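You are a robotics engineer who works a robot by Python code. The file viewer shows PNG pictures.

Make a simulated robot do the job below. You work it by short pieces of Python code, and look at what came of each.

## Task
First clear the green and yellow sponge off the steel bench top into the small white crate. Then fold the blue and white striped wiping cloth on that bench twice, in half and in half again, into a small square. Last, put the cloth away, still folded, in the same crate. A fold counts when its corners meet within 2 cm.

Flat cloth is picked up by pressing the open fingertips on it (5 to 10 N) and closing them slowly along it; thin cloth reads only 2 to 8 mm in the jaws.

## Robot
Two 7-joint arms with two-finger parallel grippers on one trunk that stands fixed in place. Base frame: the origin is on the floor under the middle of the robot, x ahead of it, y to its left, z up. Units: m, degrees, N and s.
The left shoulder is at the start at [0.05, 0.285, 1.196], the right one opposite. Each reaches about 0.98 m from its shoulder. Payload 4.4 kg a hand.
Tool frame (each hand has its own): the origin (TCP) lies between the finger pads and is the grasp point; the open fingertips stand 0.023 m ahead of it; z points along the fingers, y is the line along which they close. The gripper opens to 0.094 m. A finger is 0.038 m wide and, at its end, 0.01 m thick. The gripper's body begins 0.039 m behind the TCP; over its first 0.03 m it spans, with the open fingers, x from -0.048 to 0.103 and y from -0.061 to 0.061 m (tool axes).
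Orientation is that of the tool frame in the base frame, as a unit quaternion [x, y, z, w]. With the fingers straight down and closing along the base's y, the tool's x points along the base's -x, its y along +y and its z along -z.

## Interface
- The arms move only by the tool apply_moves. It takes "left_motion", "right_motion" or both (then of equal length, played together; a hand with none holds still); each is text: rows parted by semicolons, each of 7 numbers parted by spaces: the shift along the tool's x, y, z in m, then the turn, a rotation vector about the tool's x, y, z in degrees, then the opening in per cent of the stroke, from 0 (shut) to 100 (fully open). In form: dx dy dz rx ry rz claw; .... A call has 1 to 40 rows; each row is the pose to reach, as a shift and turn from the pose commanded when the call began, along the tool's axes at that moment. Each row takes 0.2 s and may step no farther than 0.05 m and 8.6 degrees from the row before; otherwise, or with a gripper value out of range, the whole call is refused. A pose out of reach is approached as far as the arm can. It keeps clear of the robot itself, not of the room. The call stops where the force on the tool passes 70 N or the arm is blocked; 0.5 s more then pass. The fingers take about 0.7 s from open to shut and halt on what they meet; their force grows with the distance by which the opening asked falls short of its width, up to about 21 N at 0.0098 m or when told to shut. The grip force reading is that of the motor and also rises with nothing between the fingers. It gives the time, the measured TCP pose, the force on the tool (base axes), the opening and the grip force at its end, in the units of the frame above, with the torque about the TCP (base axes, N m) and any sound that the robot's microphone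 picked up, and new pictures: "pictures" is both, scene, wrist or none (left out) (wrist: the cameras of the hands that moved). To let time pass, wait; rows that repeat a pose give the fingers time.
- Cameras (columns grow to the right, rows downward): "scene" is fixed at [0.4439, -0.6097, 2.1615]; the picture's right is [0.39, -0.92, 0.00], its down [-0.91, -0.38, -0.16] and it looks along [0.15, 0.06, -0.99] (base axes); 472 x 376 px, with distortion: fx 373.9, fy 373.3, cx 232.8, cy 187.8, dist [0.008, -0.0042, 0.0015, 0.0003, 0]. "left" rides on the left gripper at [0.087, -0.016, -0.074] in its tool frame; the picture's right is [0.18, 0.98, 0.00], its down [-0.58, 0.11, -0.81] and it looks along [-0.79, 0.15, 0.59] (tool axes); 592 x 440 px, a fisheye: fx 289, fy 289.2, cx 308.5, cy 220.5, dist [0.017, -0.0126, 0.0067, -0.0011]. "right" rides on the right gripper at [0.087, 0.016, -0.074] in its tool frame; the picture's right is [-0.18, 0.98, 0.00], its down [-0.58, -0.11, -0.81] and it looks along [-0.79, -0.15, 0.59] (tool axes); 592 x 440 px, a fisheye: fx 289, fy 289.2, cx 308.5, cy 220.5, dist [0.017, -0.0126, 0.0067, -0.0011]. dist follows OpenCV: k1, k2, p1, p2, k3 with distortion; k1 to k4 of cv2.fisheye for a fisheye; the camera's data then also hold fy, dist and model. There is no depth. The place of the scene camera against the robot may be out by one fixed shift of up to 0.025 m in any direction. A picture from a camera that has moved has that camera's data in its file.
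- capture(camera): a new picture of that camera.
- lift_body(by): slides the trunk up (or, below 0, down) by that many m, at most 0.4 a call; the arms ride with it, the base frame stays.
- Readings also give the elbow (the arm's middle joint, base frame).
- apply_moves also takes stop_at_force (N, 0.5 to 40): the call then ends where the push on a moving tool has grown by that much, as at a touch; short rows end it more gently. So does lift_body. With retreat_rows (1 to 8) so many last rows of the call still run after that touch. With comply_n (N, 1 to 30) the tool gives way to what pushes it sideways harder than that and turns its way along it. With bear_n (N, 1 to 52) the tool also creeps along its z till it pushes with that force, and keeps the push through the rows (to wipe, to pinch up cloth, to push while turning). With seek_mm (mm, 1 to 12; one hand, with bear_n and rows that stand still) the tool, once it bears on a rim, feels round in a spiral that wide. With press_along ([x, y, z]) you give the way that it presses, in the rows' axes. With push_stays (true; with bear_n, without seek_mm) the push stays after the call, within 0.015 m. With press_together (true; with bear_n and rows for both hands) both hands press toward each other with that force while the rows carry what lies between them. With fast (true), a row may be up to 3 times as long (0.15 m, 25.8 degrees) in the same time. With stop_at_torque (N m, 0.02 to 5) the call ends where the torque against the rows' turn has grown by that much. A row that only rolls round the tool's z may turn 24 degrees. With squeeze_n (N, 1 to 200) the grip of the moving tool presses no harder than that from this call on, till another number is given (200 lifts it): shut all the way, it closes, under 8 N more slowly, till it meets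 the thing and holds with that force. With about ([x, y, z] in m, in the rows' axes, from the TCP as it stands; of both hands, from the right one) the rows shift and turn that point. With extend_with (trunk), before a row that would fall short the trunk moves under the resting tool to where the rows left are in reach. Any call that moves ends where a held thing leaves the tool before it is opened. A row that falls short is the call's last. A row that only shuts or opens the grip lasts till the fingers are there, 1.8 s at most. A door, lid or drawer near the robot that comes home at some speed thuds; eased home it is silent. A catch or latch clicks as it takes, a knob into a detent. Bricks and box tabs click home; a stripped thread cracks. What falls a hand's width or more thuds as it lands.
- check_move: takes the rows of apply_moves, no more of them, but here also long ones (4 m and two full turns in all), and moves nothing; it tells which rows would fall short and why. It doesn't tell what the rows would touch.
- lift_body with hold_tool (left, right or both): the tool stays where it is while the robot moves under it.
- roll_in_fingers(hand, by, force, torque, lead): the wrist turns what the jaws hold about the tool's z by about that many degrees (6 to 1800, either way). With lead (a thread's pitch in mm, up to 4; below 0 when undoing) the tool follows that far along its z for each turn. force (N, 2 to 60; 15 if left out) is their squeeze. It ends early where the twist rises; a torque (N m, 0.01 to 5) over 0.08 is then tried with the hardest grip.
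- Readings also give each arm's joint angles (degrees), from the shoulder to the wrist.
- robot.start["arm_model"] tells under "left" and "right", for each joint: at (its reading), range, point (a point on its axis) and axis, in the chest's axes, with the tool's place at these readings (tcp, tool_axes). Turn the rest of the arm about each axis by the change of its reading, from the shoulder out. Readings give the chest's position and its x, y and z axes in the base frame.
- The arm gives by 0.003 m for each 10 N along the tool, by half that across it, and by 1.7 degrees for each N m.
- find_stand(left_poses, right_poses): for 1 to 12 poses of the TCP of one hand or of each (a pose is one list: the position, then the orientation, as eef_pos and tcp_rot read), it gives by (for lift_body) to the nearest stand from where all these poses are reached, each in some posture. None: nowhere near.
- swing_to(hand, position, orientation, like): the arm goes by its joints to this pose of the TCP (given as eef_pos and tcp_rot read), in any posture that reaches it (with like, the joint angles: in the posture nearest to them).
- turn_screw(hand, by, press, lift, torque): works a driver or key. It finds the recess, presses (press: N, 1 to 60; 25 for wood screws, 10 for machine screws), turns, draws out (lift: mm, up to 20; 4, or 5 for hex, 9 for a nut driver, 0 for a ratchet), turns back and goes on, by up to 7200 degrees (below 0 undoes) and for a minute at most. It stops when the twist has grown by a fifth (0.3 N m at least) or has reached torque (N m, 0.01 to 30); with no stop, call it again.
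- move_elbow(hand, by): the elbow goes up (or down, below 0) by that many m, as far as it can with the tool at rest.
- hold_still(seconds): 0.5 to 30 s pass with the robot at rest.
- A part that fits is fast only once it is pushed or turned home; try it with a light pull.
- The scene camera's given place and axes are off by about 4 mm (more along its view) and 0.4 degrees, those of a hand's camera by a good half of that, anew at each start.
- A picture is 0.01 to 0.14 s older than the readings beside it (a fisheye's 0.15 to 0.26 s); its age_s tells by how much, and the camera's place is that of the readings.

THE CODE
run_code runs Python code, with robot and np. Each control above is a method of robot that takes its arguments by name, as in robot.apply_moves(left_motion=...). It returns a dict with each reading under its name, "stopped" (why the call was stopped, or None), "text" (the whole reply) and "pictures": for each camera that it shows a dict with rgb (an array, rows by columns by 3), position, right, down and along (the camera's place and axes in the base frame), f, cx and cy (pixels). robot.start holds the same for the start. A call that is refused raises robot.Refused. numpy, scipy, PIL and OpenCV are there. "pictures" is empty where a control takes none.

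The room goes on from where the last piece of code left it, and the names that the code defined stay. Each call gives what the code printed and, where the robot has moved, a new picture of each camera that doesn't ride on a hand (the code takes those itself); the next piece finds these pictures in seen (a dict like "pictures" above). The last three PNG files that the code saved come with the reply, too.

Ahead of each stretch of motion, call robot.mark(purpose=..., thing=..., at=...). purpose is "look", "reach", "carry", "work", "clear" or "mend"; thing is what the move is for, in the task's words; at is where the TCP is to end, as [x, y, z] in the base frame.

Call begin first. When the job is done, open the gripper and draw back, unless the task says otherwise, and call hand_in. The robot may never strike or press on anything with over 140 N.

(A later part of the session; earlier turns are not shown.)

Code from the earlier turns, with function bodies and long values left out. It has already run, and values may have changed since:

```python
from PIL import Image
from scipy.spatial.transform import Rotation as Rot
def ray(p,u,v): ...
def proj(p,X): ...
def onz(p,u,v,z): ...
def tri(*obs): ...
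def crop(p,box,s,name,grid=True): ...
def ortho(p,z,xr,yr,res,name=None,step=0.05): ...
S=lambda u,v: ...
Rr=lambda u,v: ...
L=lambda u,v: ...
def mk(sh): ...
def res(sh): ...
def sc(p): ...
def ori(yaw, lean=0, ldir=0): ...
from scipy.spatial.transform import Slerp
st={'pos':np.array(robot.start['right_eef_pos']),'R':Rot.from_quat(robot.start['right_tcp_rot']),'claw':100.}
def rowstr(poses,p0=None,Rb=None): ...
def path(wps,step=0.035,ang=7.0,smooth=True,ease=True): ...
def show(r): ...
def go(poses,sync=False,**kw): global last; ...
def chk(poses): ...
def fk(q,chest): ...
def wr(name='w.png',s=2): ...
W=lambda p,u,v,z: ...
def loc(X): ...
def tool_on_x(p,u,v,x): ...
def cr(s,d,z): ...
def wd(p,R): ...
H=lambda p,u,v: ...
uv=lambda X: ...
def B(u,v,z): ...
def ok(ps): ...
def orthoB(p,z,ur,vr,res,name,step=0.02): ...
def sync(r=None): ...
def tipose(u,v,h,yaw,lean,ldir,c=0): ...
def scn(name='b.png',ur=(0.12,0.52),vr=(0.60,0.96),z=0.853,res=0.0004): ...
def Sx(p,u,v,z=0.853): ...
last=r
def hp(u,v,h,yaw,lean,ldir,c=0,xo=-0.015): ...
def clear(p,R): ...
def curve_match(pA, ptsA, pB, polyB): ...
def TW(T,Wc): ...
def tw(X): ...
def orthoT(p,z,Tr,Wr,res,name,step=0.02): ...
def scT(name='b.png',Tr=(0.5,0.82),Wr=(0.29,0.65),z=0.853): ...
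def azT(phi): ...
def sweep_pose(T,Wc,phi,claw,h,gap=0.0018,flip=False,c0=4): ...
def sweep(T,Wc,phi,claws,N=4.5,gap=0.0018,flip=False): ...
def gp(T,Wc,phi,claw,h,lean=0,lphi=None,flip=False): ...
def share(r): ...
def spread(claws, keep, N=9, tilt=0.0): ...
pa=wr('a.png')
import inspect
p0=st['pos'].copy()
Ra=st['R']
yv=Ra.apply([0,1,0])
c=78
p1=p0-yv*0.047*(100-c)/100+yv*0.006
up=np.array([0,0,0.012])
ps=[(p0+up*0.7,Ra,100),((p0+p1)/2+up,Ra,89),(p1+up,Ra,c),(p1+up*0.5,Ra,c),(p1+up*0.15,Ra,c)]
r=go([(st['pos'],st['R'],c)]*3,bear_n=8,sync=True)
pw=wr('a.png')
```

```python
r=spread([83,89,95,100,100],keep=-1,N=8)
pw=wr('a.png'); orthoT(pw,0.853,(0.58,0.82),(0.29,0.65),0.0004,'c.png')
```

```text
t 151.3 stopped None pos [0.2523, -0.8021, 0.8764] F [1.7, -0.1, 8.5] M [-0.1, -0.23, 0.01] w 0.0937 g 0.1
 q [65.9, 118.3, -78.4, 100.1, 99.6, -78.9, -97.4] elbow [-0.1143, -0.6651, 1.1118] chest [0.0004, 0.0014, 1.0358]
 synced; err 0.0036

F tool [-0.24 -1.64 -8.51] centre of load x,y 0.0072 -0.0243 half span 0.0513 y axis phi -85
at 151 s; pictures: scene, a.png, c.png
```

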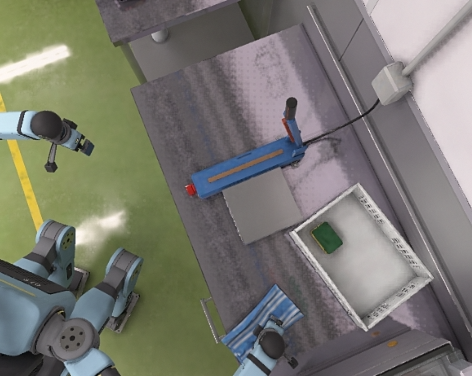

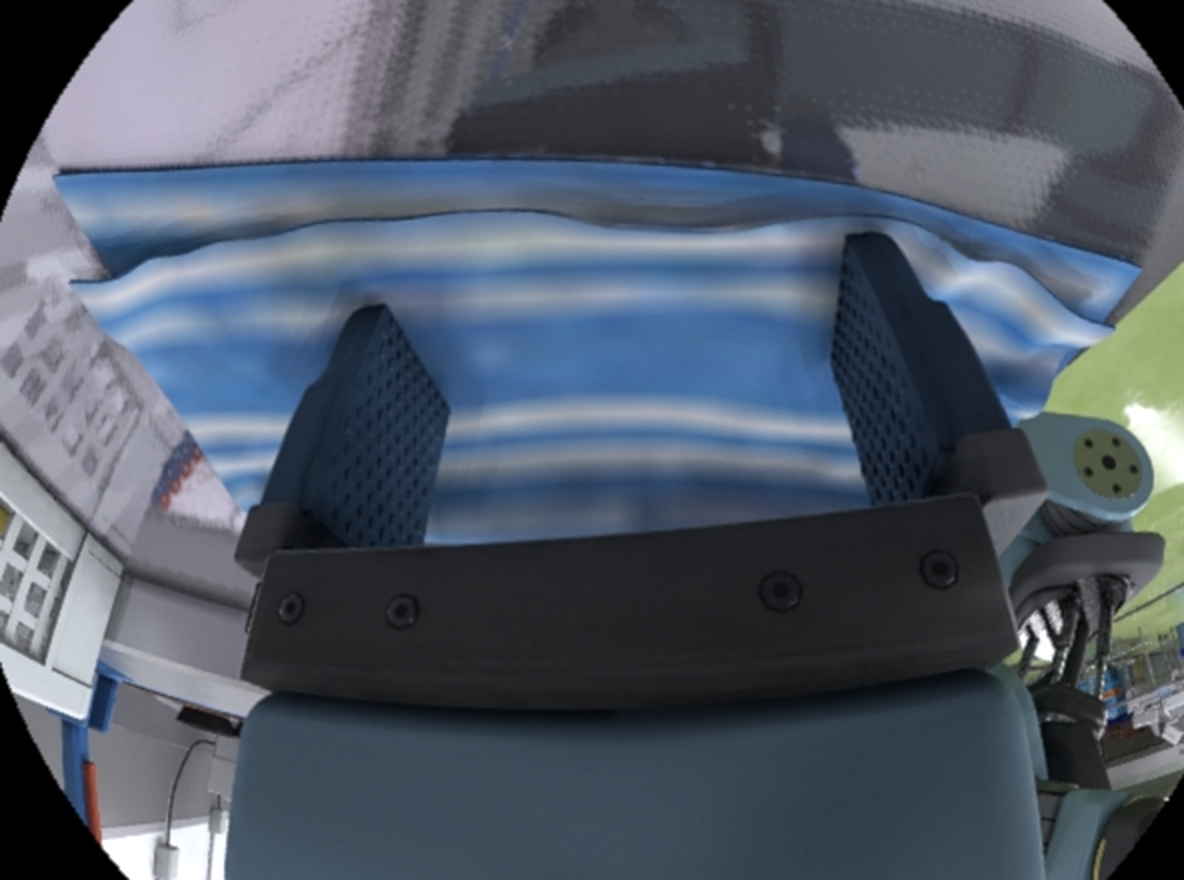

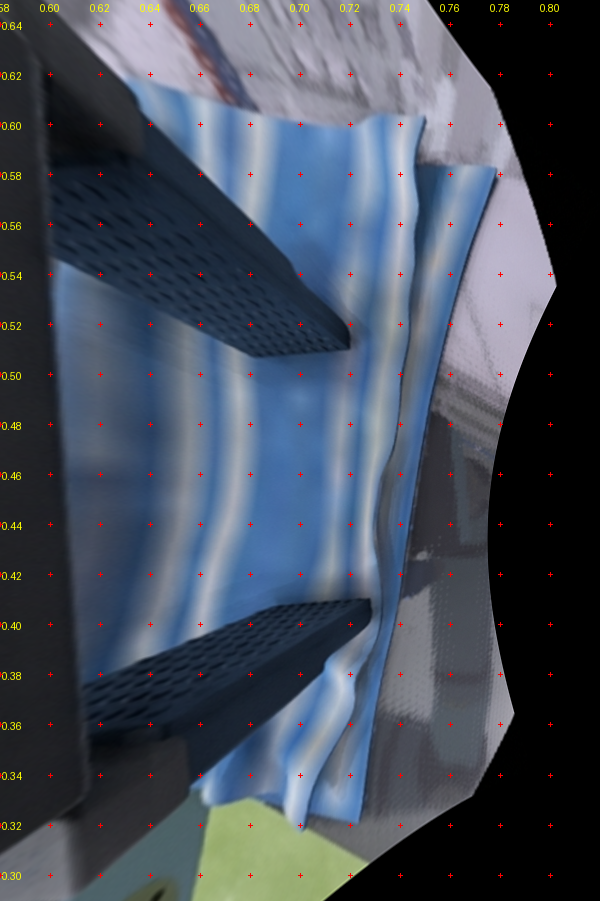

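```python
p_prev=pw
p0=st['pos'].copy(); Ra=st['R']
tgt=gp(0.70,0.49,95,80,0.06)
robot.mark(purpose='reach',thing='cloth: far end of the first fold',at=list(tgt[0]))
ps=path([(p0+np.array([0,0,0.025]),Ra,100),tgt],step=0.025)
if ok(ps): r=go(ps)
pw=wr('a.png'); orthoT(pw,0.853,(0.58,0.82),(0.29,0.65),0.0004,'c.png'); ps_=scT('b.png')
```

```text
t 152.5 stopped None pos [0.2821, -0.8087, 0.9299] F [-1.6, -0.5, -0.8] M [0.03, 0.0, 0.02] w 0.0752 g 0.1
 q [64.6, 115.0, -68.9, 96.4, 100.4, -87.5, -96.3] elbow [-0.0916, -0.6709, 1.109] chest [-0.0007, 0.0007, 1.0355]
at 153 s; pictures: scene, a.png, c.png, b.png
```

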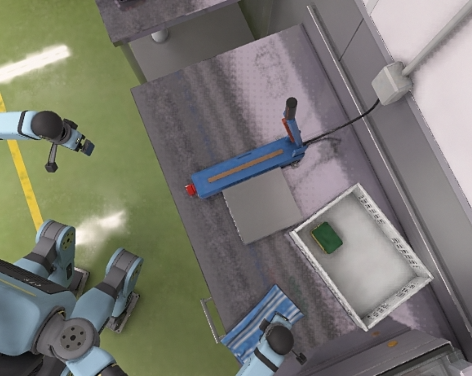

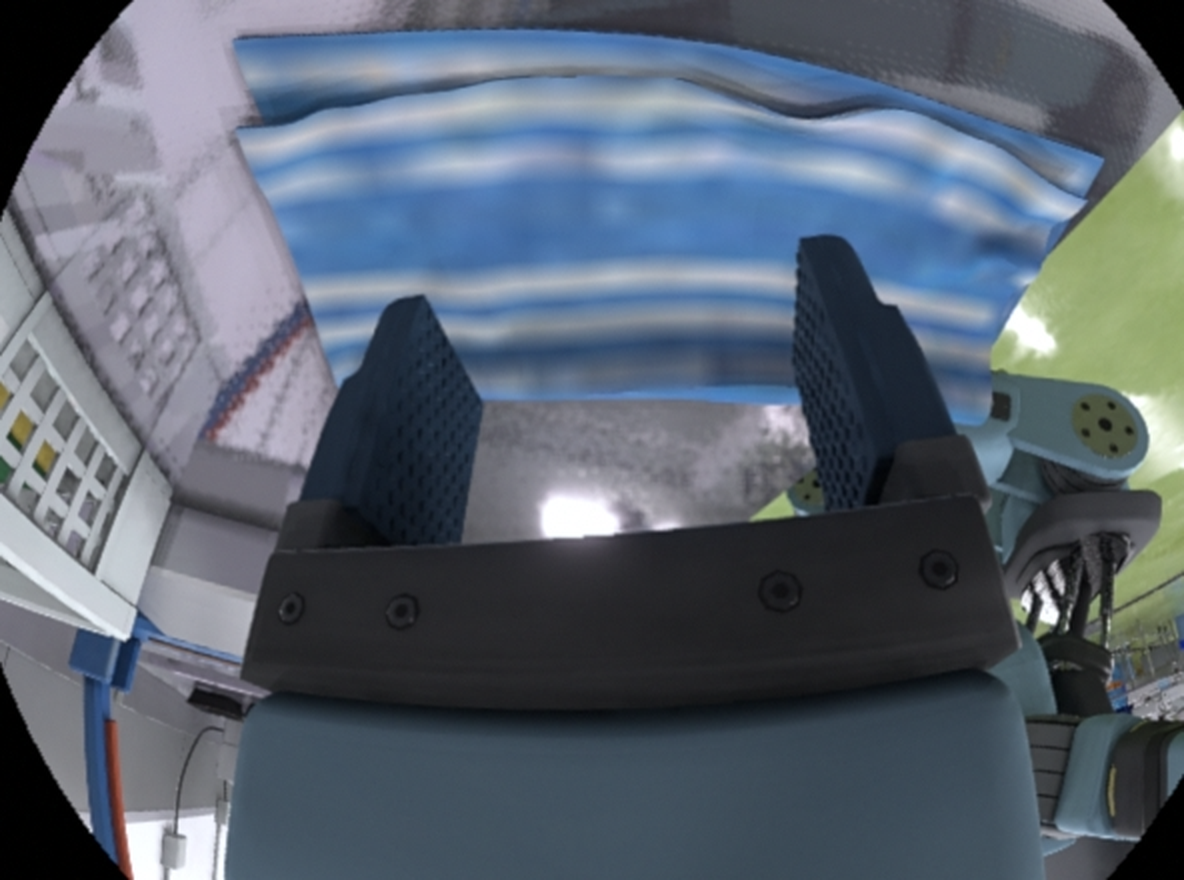

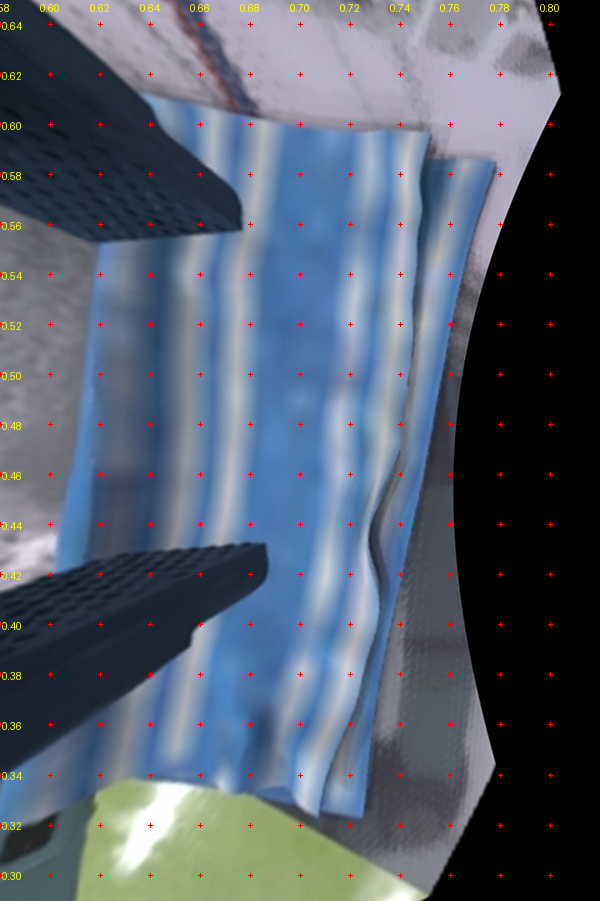

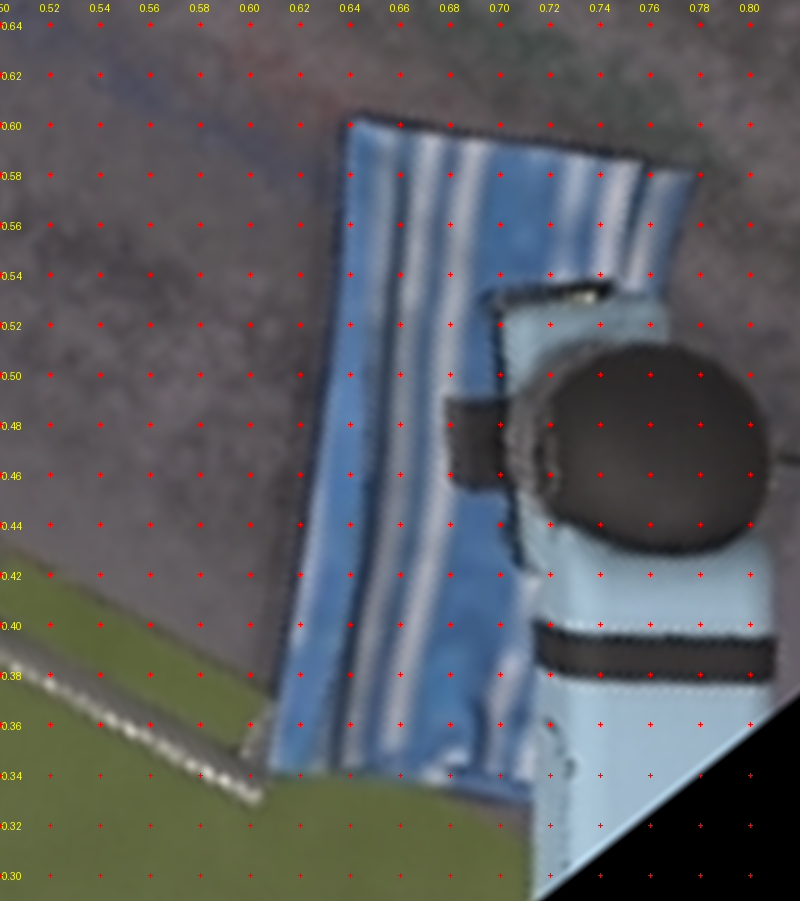

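```python
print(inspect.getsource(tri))
for n,a,b in [('A',(71,282),(237,130)),('B',(55,176),(234,42)),('C',(1113,327),(1087,200)),('D',(1141,270),(1104,160))]:
    X=tri([H(p_prev,*a),H(pw,*b)]) if True else None
    print(n,X if not isinstance(X,np.ndarray) else tw(X), [tw(W(pw,*b,z)) for z in (0.852,0.862)])
print(tw(np.array(pw['position'])))
```

```text
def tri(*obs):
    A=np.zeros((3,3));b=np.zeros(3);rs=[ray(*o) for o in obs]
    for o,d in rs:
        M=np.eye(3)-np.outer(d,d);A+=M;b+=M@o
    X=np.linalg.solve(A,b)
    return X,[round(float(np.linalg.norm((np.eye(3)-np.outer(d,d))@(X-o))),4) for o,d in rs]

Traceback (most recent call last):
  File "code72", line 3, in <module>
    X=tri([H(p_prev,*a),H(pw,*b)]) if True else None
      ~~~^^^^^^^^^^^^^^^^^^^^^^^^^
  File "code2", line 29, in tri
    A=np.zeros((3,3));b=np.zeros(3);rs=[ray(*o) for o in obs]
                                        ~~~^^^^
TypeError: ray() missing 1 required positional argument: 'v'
at 153 s; pictures: none, as the robot has not moved
```

```python
for n,a,b in [('A',(71,282),(237,130)),('B',(55,176),(234,42)),('C',(1113,327),(1087,200)),('D',(1141,270),(1104,160))]:
    X,e=tri(H(p_prev,*a),H(pw,*b))
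    print(n,np.array(tw(X)),e, [np.array(tw(W(pw,*b,z))) for z in (0.852,0.862)])
print(tw(np.array(pw['position'])))
```

```text
A [0.7535 0.591  0.8604] [0.0002, 0.0002] [array([0.7516, 0.5973, 0.852 ]), array([0.7541, 0.5898, 0.862 ])]
B [0.7775 0.5891 0.8476] [0.0002, 0.0002] [array([0.7776, 0.5861, 0.852 ]), array([0.7785, 0.5793, 0.862 ])]
C [0.7153 0.3387 0.8671] [0.0, 0.0] [array([0.707 , 0.3227, 0.852 ]), array([0.7125, 0.3332, 0.862 ])]
D [0.7272 0.3289 0.8587] [0.0002, 0.0002] [array([0.7242, 0.322 , 0.852 ]), array([0.7286, 0.3326, 0.862 ])]
(np.float64(0.7907), np.float64(0.4832), np.float64(1.004))
at 153 s; pictures: none, as the robot has not moved
```

```python
for ph in (172,165,-8):
    t=gp(0.68,0.565,ph,100,0.03)
    ps=path([t])
    print(ph,len(ps),chk(ps)[:600]); print(clear(t[0],t[1]))
```

```text
172 12 every row is in reach
((0.2768, 0.759, 0.943), np.float64(0.881))
165 12 every row is in reach
((0.2689, 0.7643, 0.943), np.float64(0.881))
-8 16 every row is in reach
((0.3555, 0.8928, 0.943), np.float64(0.881))
at 153 s; pictures: scene
```

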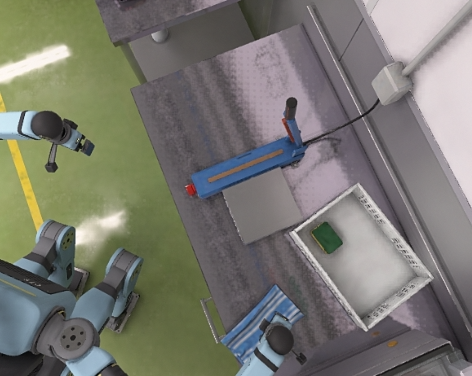

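```python
m=robot.start['arm_model']['right']; print(m if not isinstance(m,dict) else {k:(v if k!='joints' else v[-1]) for k,v in m.items()})
```

```text
{'at': [-1.07, 117.76, 18.09, 128.85, 121.73, -84.72, 42.14], 'range': [[-66.0, 170.0], [-23.0, 147.0], [-147.0, 147.0], [2.0, 144.0], [-164.0, 164.0], [-115.0, 115.0], [-172.0, 172.0]], 'point': [[0.05, -0.2094, 0.0], [0.05, -0.285, 0.0], [0.0511, -0.3965, 0.0587], [0.0728, -0.6538, 0.2007], [0.1795, -0.5803, 0.1994], [0.3804, -0.3987, 0.1744], [0.3804, -0.3987, 0.1194]], 'axis': [[0.0, -1.0, 0.0], [-0.9998, 0.0, 0.0188], [0.0087, -0.8849, 0.4656], [-0.2947, 0.4427, 0.8469], [0.7387, 0.6677, -0.092], [0.6706, -0.7419, 0.0001], [0.0001, 0.0, -1.0]], 'slides': [False, False, False, False, False, False, False], 'tcp': [0.3804, -0.3987, 0.0124], 'tool_axes': [[-1.0, 0.0004, -0.0001], [0.0004, 1.0, 0.0], [0.0001, 0.0, -1.0]]}
at 153 s; pictures: none, as the robot has not moved
```

```python
p_prev=pw
t=gp(0.678,0.574,169,90,0.035)
robot.mark(purpose='reach',thing='cloth: far end of the first fold',at=list(gp(0.678,0.574,169,90,0.002)[0]))
ps=path([t],ang=8)
if ok(ps): r=go(ps)
pw=wr('a.png'); orthoT(pw,0.853,(0.58,0.82),(0.40,0.65),0.0003,'c.png')
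```

```text
t 155.1 stopped None pos [0.3696, -0.8091, 0.903] F [0.3, -0.9, 0.3] M [-0.02, 0.02, -0.01] w 0.084 g 0.1
 q [65.3, 102.7, -67.5, 88.5, 95.3, -89.2, -166.7] elbow [-0.0136, -0.6957, 1.0739] chest [0.0006, 0.0009, 1.0356]
 synced; err 0.0061
at 155 s; pictures: scene, a.png, c.png
```

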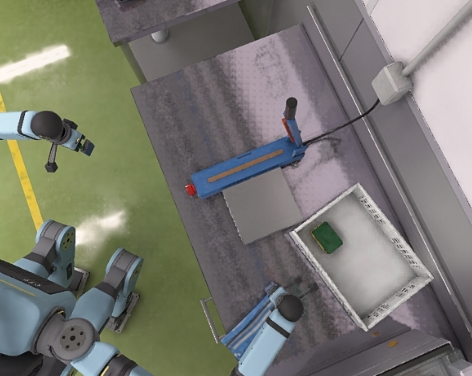

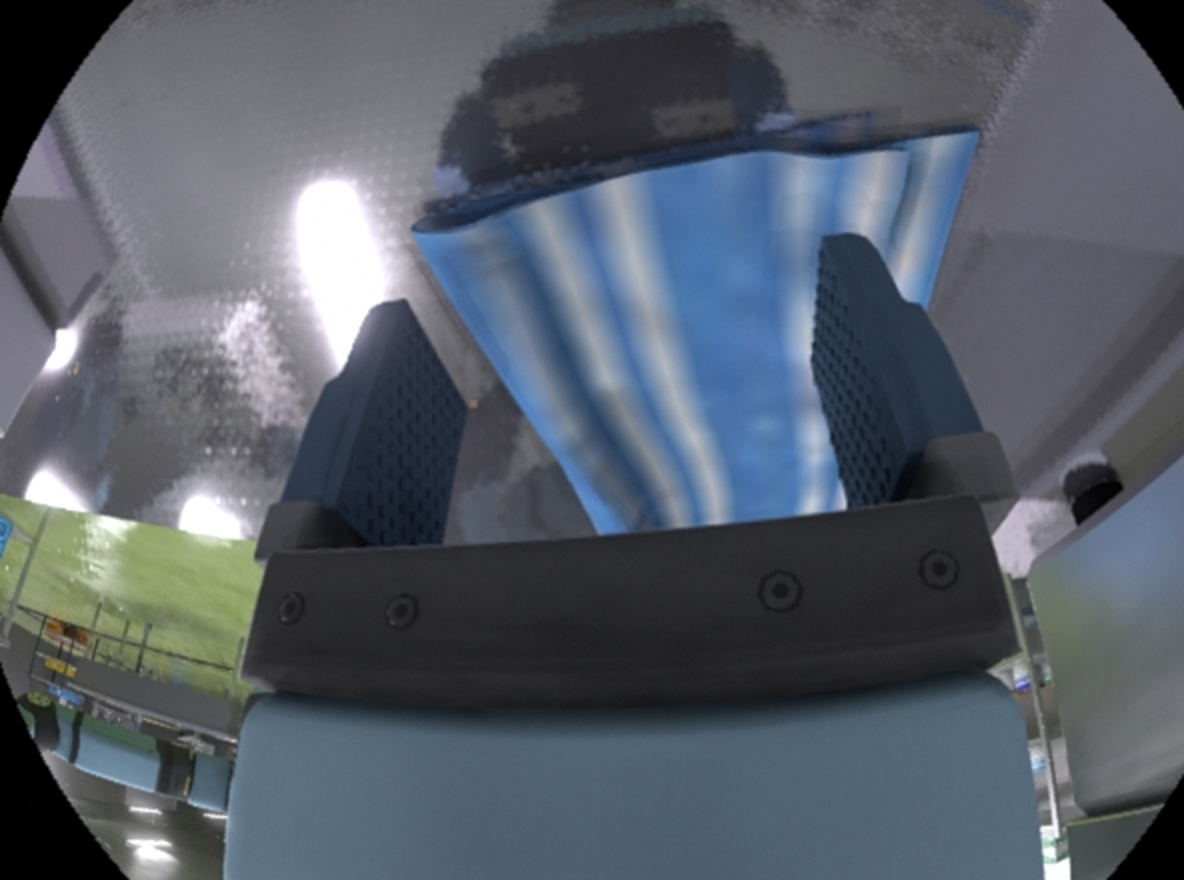

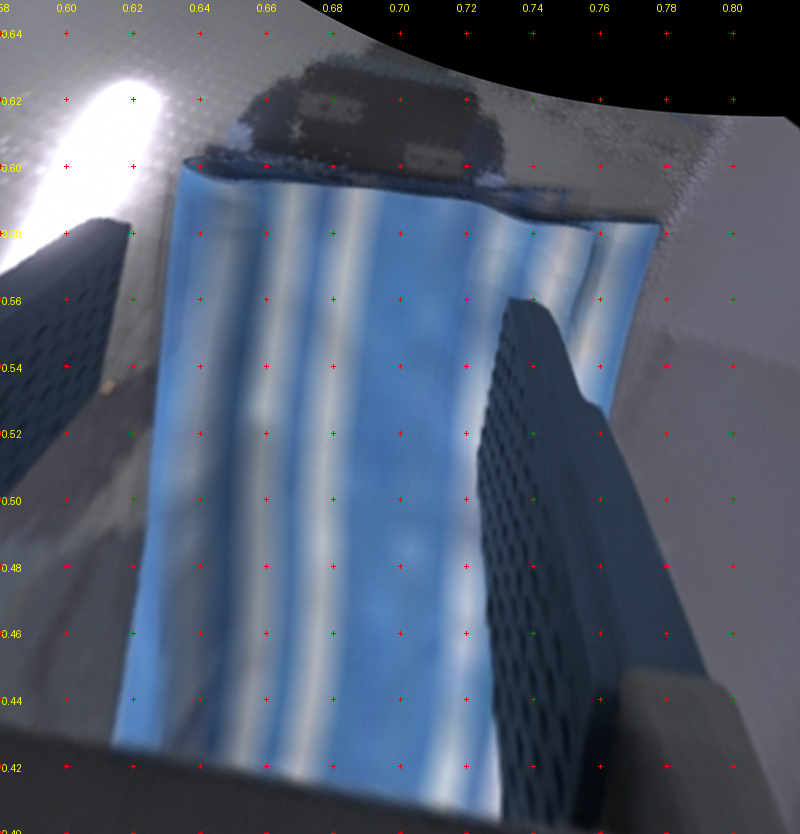

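```python
robot.mark(purpose='work',thing='cloth: roll the first fold over so the far corners meet',at=list(sweep_pose(0.7267,0.5662,169,90,0.002,0.004)[0]))
t=sweep_pose(0.7267,0.5662,169,90,0.006,0.004)
ps=path([t],step=0.012)
if ok(ps):
    r=go(ps)
    r=go([(st['pos'],st['R'],90)]*3,bear_n=4.5,sync=True); share(r)
pw=wr('a.png'); orthoT(pw,0.853,(0.58,0.82),(0.40,0.65),0.0003,'c.png')
def tips():
    R=Rot.from_quat(last['right_tcp_rot']); p=np.array(last['right_eef_pos']); w=last['right_width']
    for s in (-1,1): print('  tip',s,np.array(tw(p+R.apply([0,s*(w/2+0.0045),0.023]))))
tips()
```

```text
t 155.9 stopped None pos [0.3651, -0.8173, 0.882] F [-0.1, -0.6, 0.2] M [-0.02, 0.0, 0.01] w 0.084 g 0.0
 q [64.8, 103.2, -70.6, 87.0, 98.5, -84.3, -168.8] elbow [-0.0166, -0.6991, 1.0769] chest [0.0005, 0.0008, 1.0356]
t 156.7 stopped None pos [0.3641, -0.817, 0.8786] F [0.1, -0.1, 1.4] M [-0.06, -0.01, 0.05] w 0.084 g 0.2
 q [64.6, 103.2, -70.9, 87.0, 98.5, -83.7, -168.8] elbow [-0.0159, -0.6966, 1.0751] chest [0.0006, 0.0009, 1.0356]
 synced; err 0.0045

F tool [ 0.14 -0.02 -1.4 ] centre of load x,y 0.0218 0.0351 half span 0.0465 y axis phi -11
  tip -1 [0.6419 0.5807 0.8577]
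  tip 1 [0.7331 0.5626 0.8536]
at 157 s; pictures: scene, a.png, c.png
```

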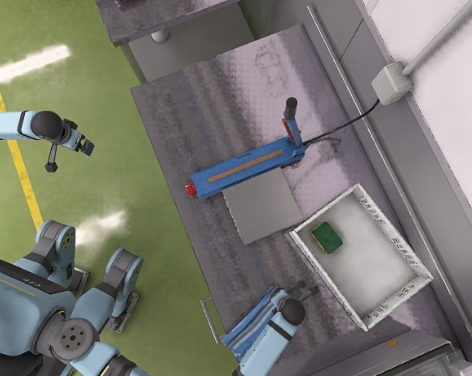

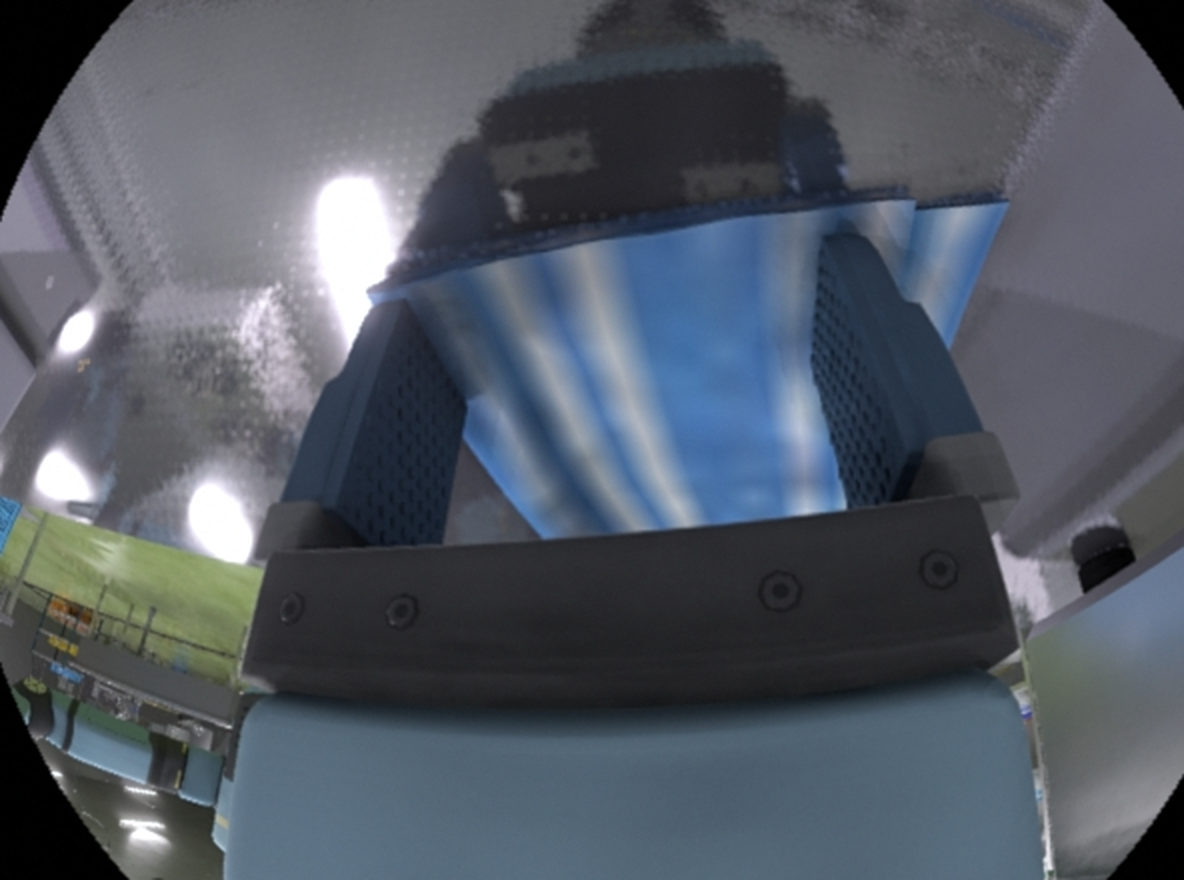

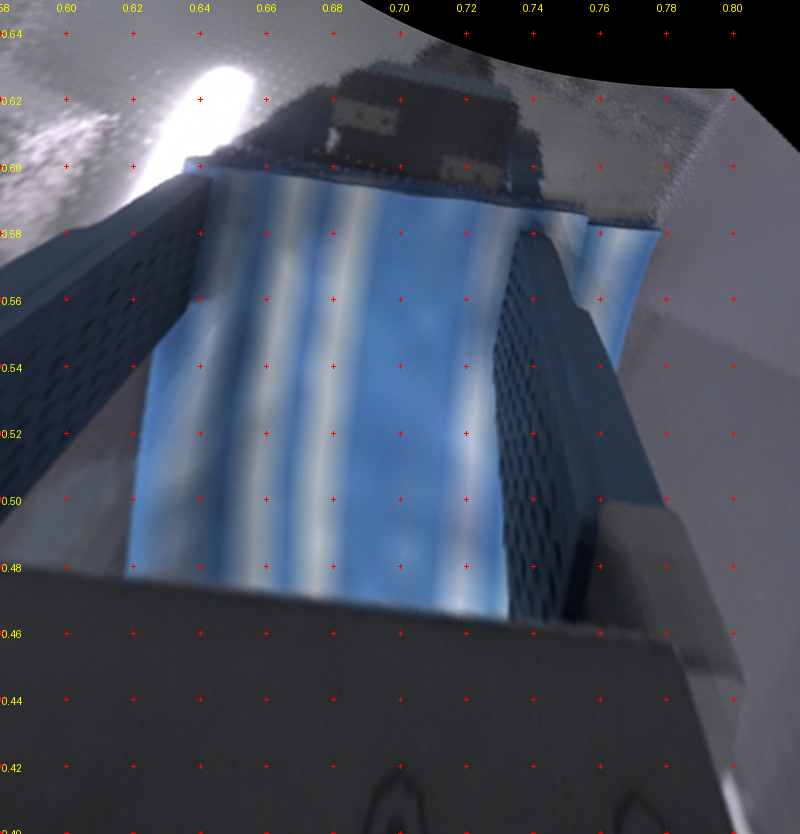

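```python
r=sweep(0.7267,0.5662,169,[90,86,82,78,74,70,70],N=4.5,gap=0.004); share(r); tips()
pw=wr('a.png'); orthoT(pw,0.853,(0.58,0.82),(0.40,0.65),0.0003,'c.png')
```

```text
t 158.3 stopped None pos [0.3608, -0.8258, 0.8774] F [0.9, 1.2, 5.6] M [-0.17, 0.06, -0.01] w 0.0659 g 0.0
 q [64.5, 103.3, -71.2, 85.6, 99.4, -83.8, -171.0] elbow [-0.0168, -0.6983, 1.0742] chest [0.0004, 0.0013, 1.0356]
 synced; err 0.0015

F tool [ 0.29 -1.8  -5.5 ] centre of load x,y 0.0028 0.04 half span 0.0374 y axis phi -11
  tip -1 [0.6598 0.5778 0.8566]
  tip 1 [0.7332 0.5639 0.8523]
at 158 s; pictures: scene, a.png, c.png
```

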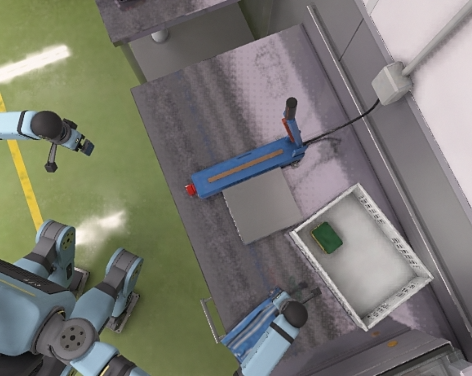

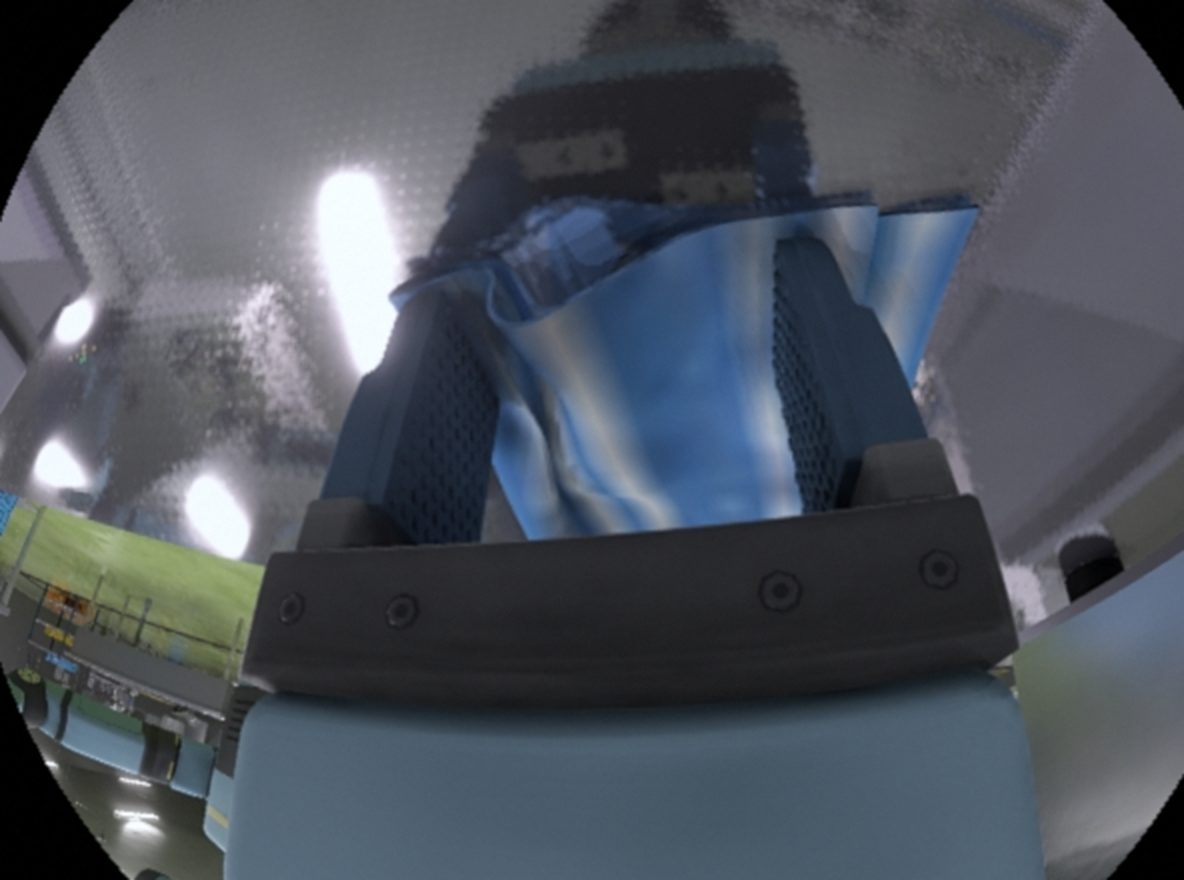

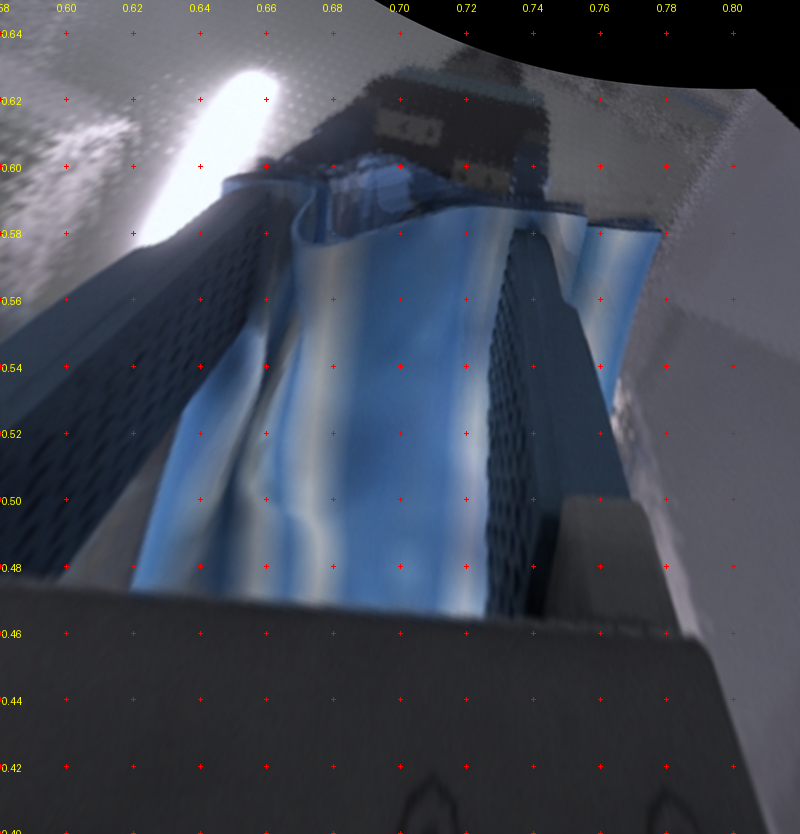

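```python
def tipmid():
    return st['pos']+st['R'].apply([0,0,0.023])
yaw=(azT(169)+90+180)%360-180
Rn=ori(yaw,0.5,azT(-11)); m0=tipmid()
Rm=Slerp([0,1],Rot.concatenate([st['R'],Rn]))(0.5)
ps=[(m0-np.array([0,0,0.001])-Rm.apply([0,0,0.023]),Rm,70)]+[(m0-np.array([0,0,0.002])-Rn.apply([0,0,0.023]),Rn,70)]*3
r=go(ps,bear_n=7,sync=True); share(r); tips()
pw=wr('a.png')
```

```text
t 159.3 stopped None pos [0.3617, -0.8239, 0.8755] F [-0.2, -0.5, 5.7] M [0.04, -0.08, 0.06] w 0.066 g 0.0
 q [63.6, 103.0, -70.5, 86.7, 96.1, -84.3, -168.9] elbow [-0.0138, -0.7015, 1.0773] chest [0.0003, 0.0013, 1.0356]
 synced; err 0.0006

F tool [ 0.02  0.54 -5.7 ] centre of load x,y 0.0093 -0.0147 half span 0.0375 y axis phi -11
  tip -1 [0.659  0.578  0.8525]
  tip 1 [0.7326 0.5636 0.8525]
at 159 s; pictures: scene, a.png
```

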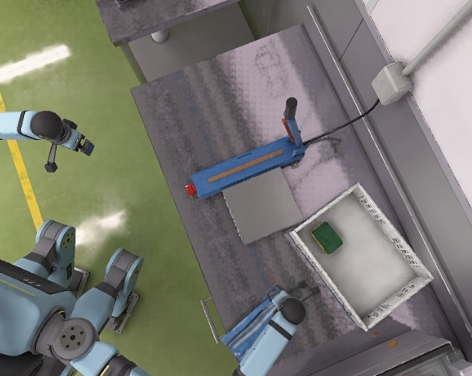

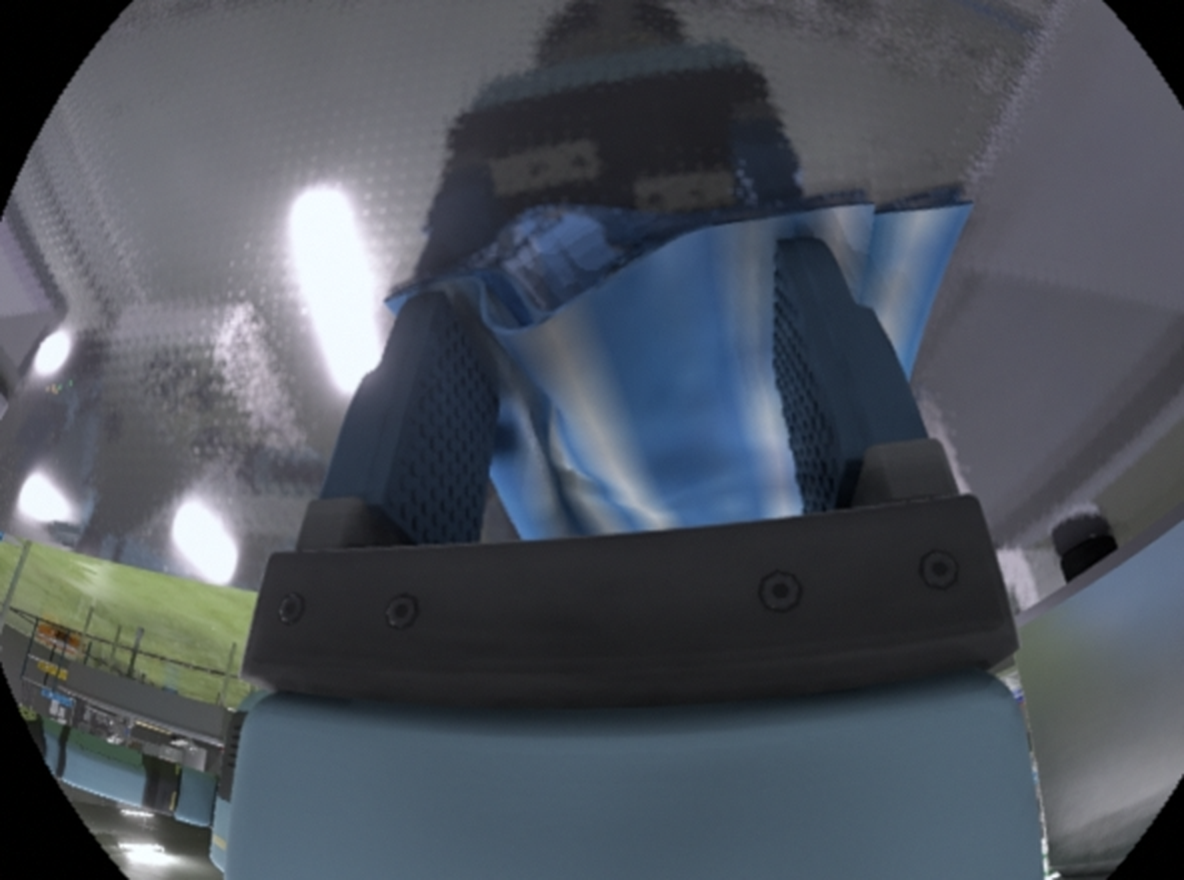

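```python
r=spread([75,80,85,89,92,92],keep=-1,N=7,tilt=0.0); tips()
pw=wr('a.png'); orthoT(pw,0.853,(0.58,0.82),(0.40,0.65),0.0003,'c.png')
```

```text
t 160.8 stopped None pos [0.3576, -0.833, 0.8753] F [0.9, 0.9, 5.4] M [0.04, -0.07, -0.02] w 0.0854 g 0.1
 q [63.5, 103.3, -70.8, 85.8, 96.4, -83.8, -170.4] elbow [-0.0166, -0.6985, 1.0781] chest [-0.0009, 0.001, 1.035]
 synced; err 0.0006

F tool [ 0.4  -1.21 -5.4 ] centre of load x,y 0.0066 -0.0073 half span 0.0472 y axis phi -11
  tip -1 [0.6593 0.5783 0.8523]
  tip 1 [0.752  0.5606 0.8523]
at 161 s; pictures: scene, a.png, c.png
```

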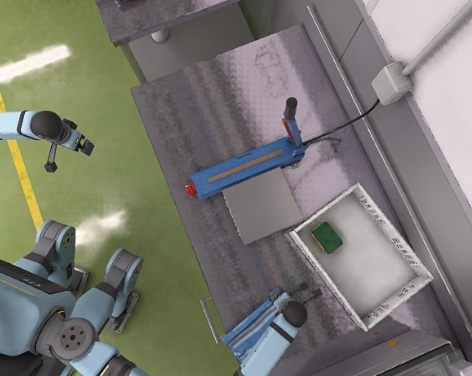

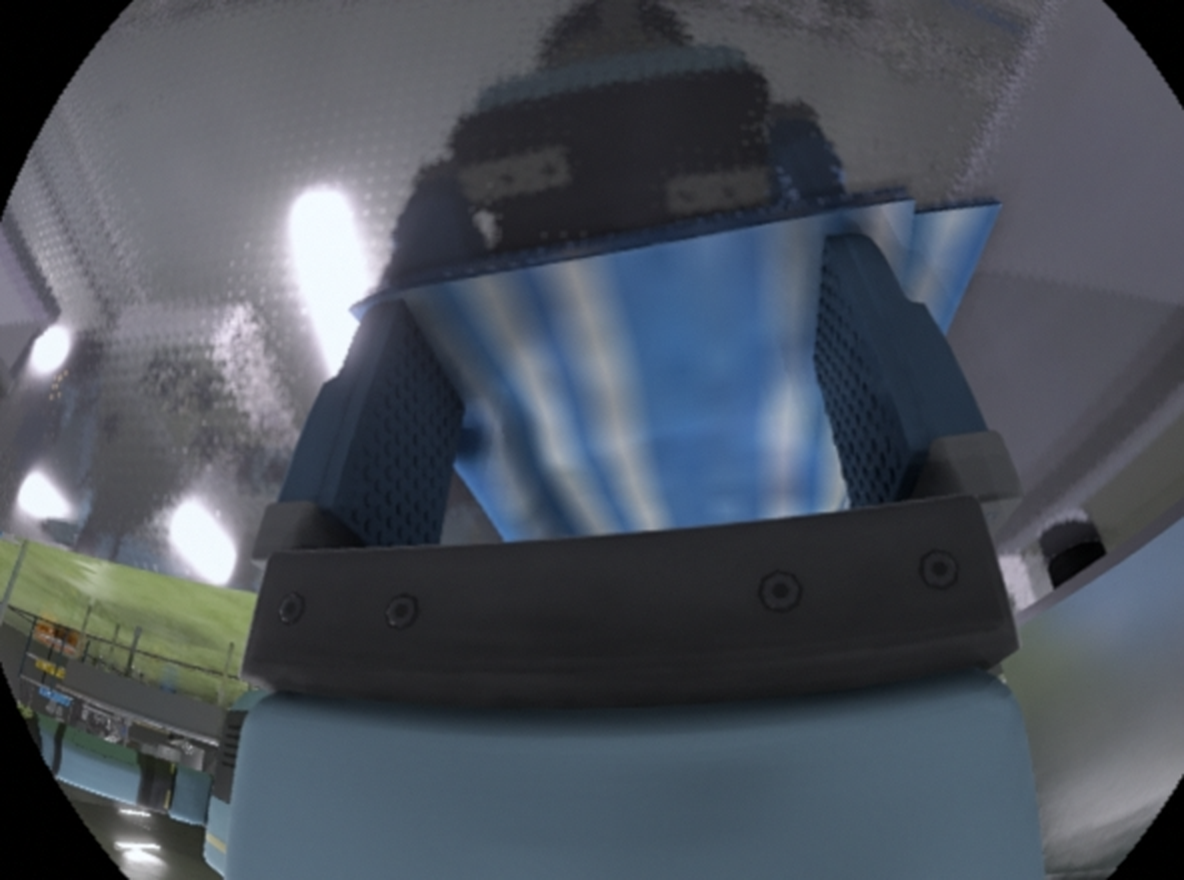

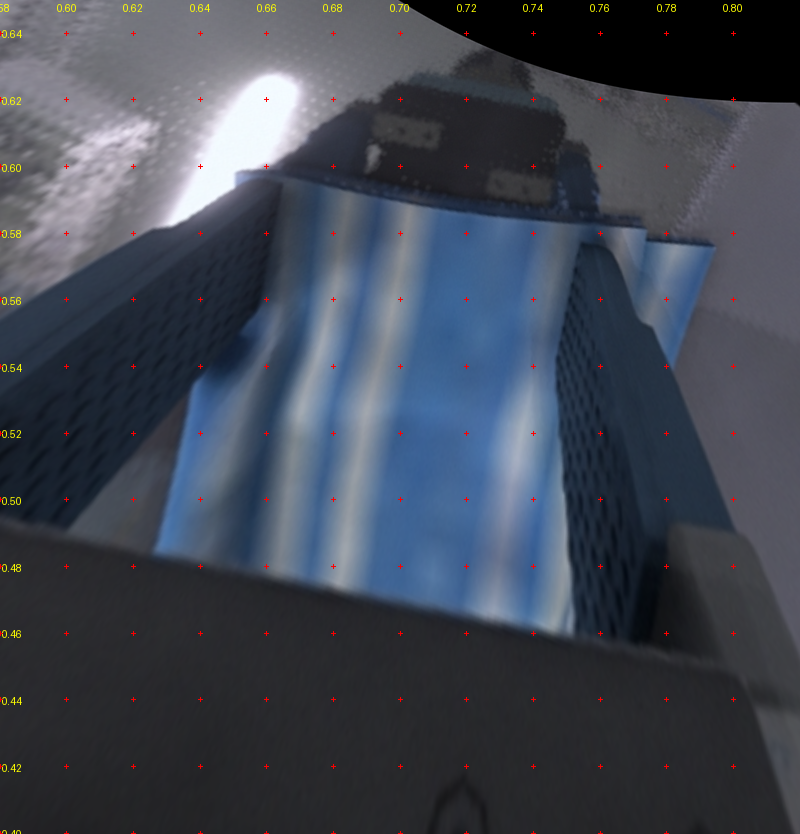

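```python
ims=[robot.capture(camera='right')['pictures']['right'] for _ in range(6)]
pa=dict(ims[0]); pa['rgb']=np.mean([x['rgb'].astype(float) for x in ims],0).astype(np.uint8)
o=orthoT(pa,0.853,(0.62,0.80),(0.46,0.61),0.00015,'c.png')
g=o.astype(float).mean(2)
from scipy import ndimage as ndi
gy=ndi.gaussian_filter(g,5,order=(1,0))
Image.fromarray(np.clip(128+gy*600,0,255).astype(np.uint8)).save('d.png')
o2=orthoT(p_prev,0.853,(0.58,0.80),(0.30,0.62),0.0003,'e.png')
g=o2.astype(float).mean(2); gy=ndi.gaussian_filter(g,3,order=(1,0))
Image.fromarray(np.clip(128+gy*250,0,255).astype(np.uint8)).save('e.png')
```

```text
at 161 s; pictures: c.png, d.png, e.png
```

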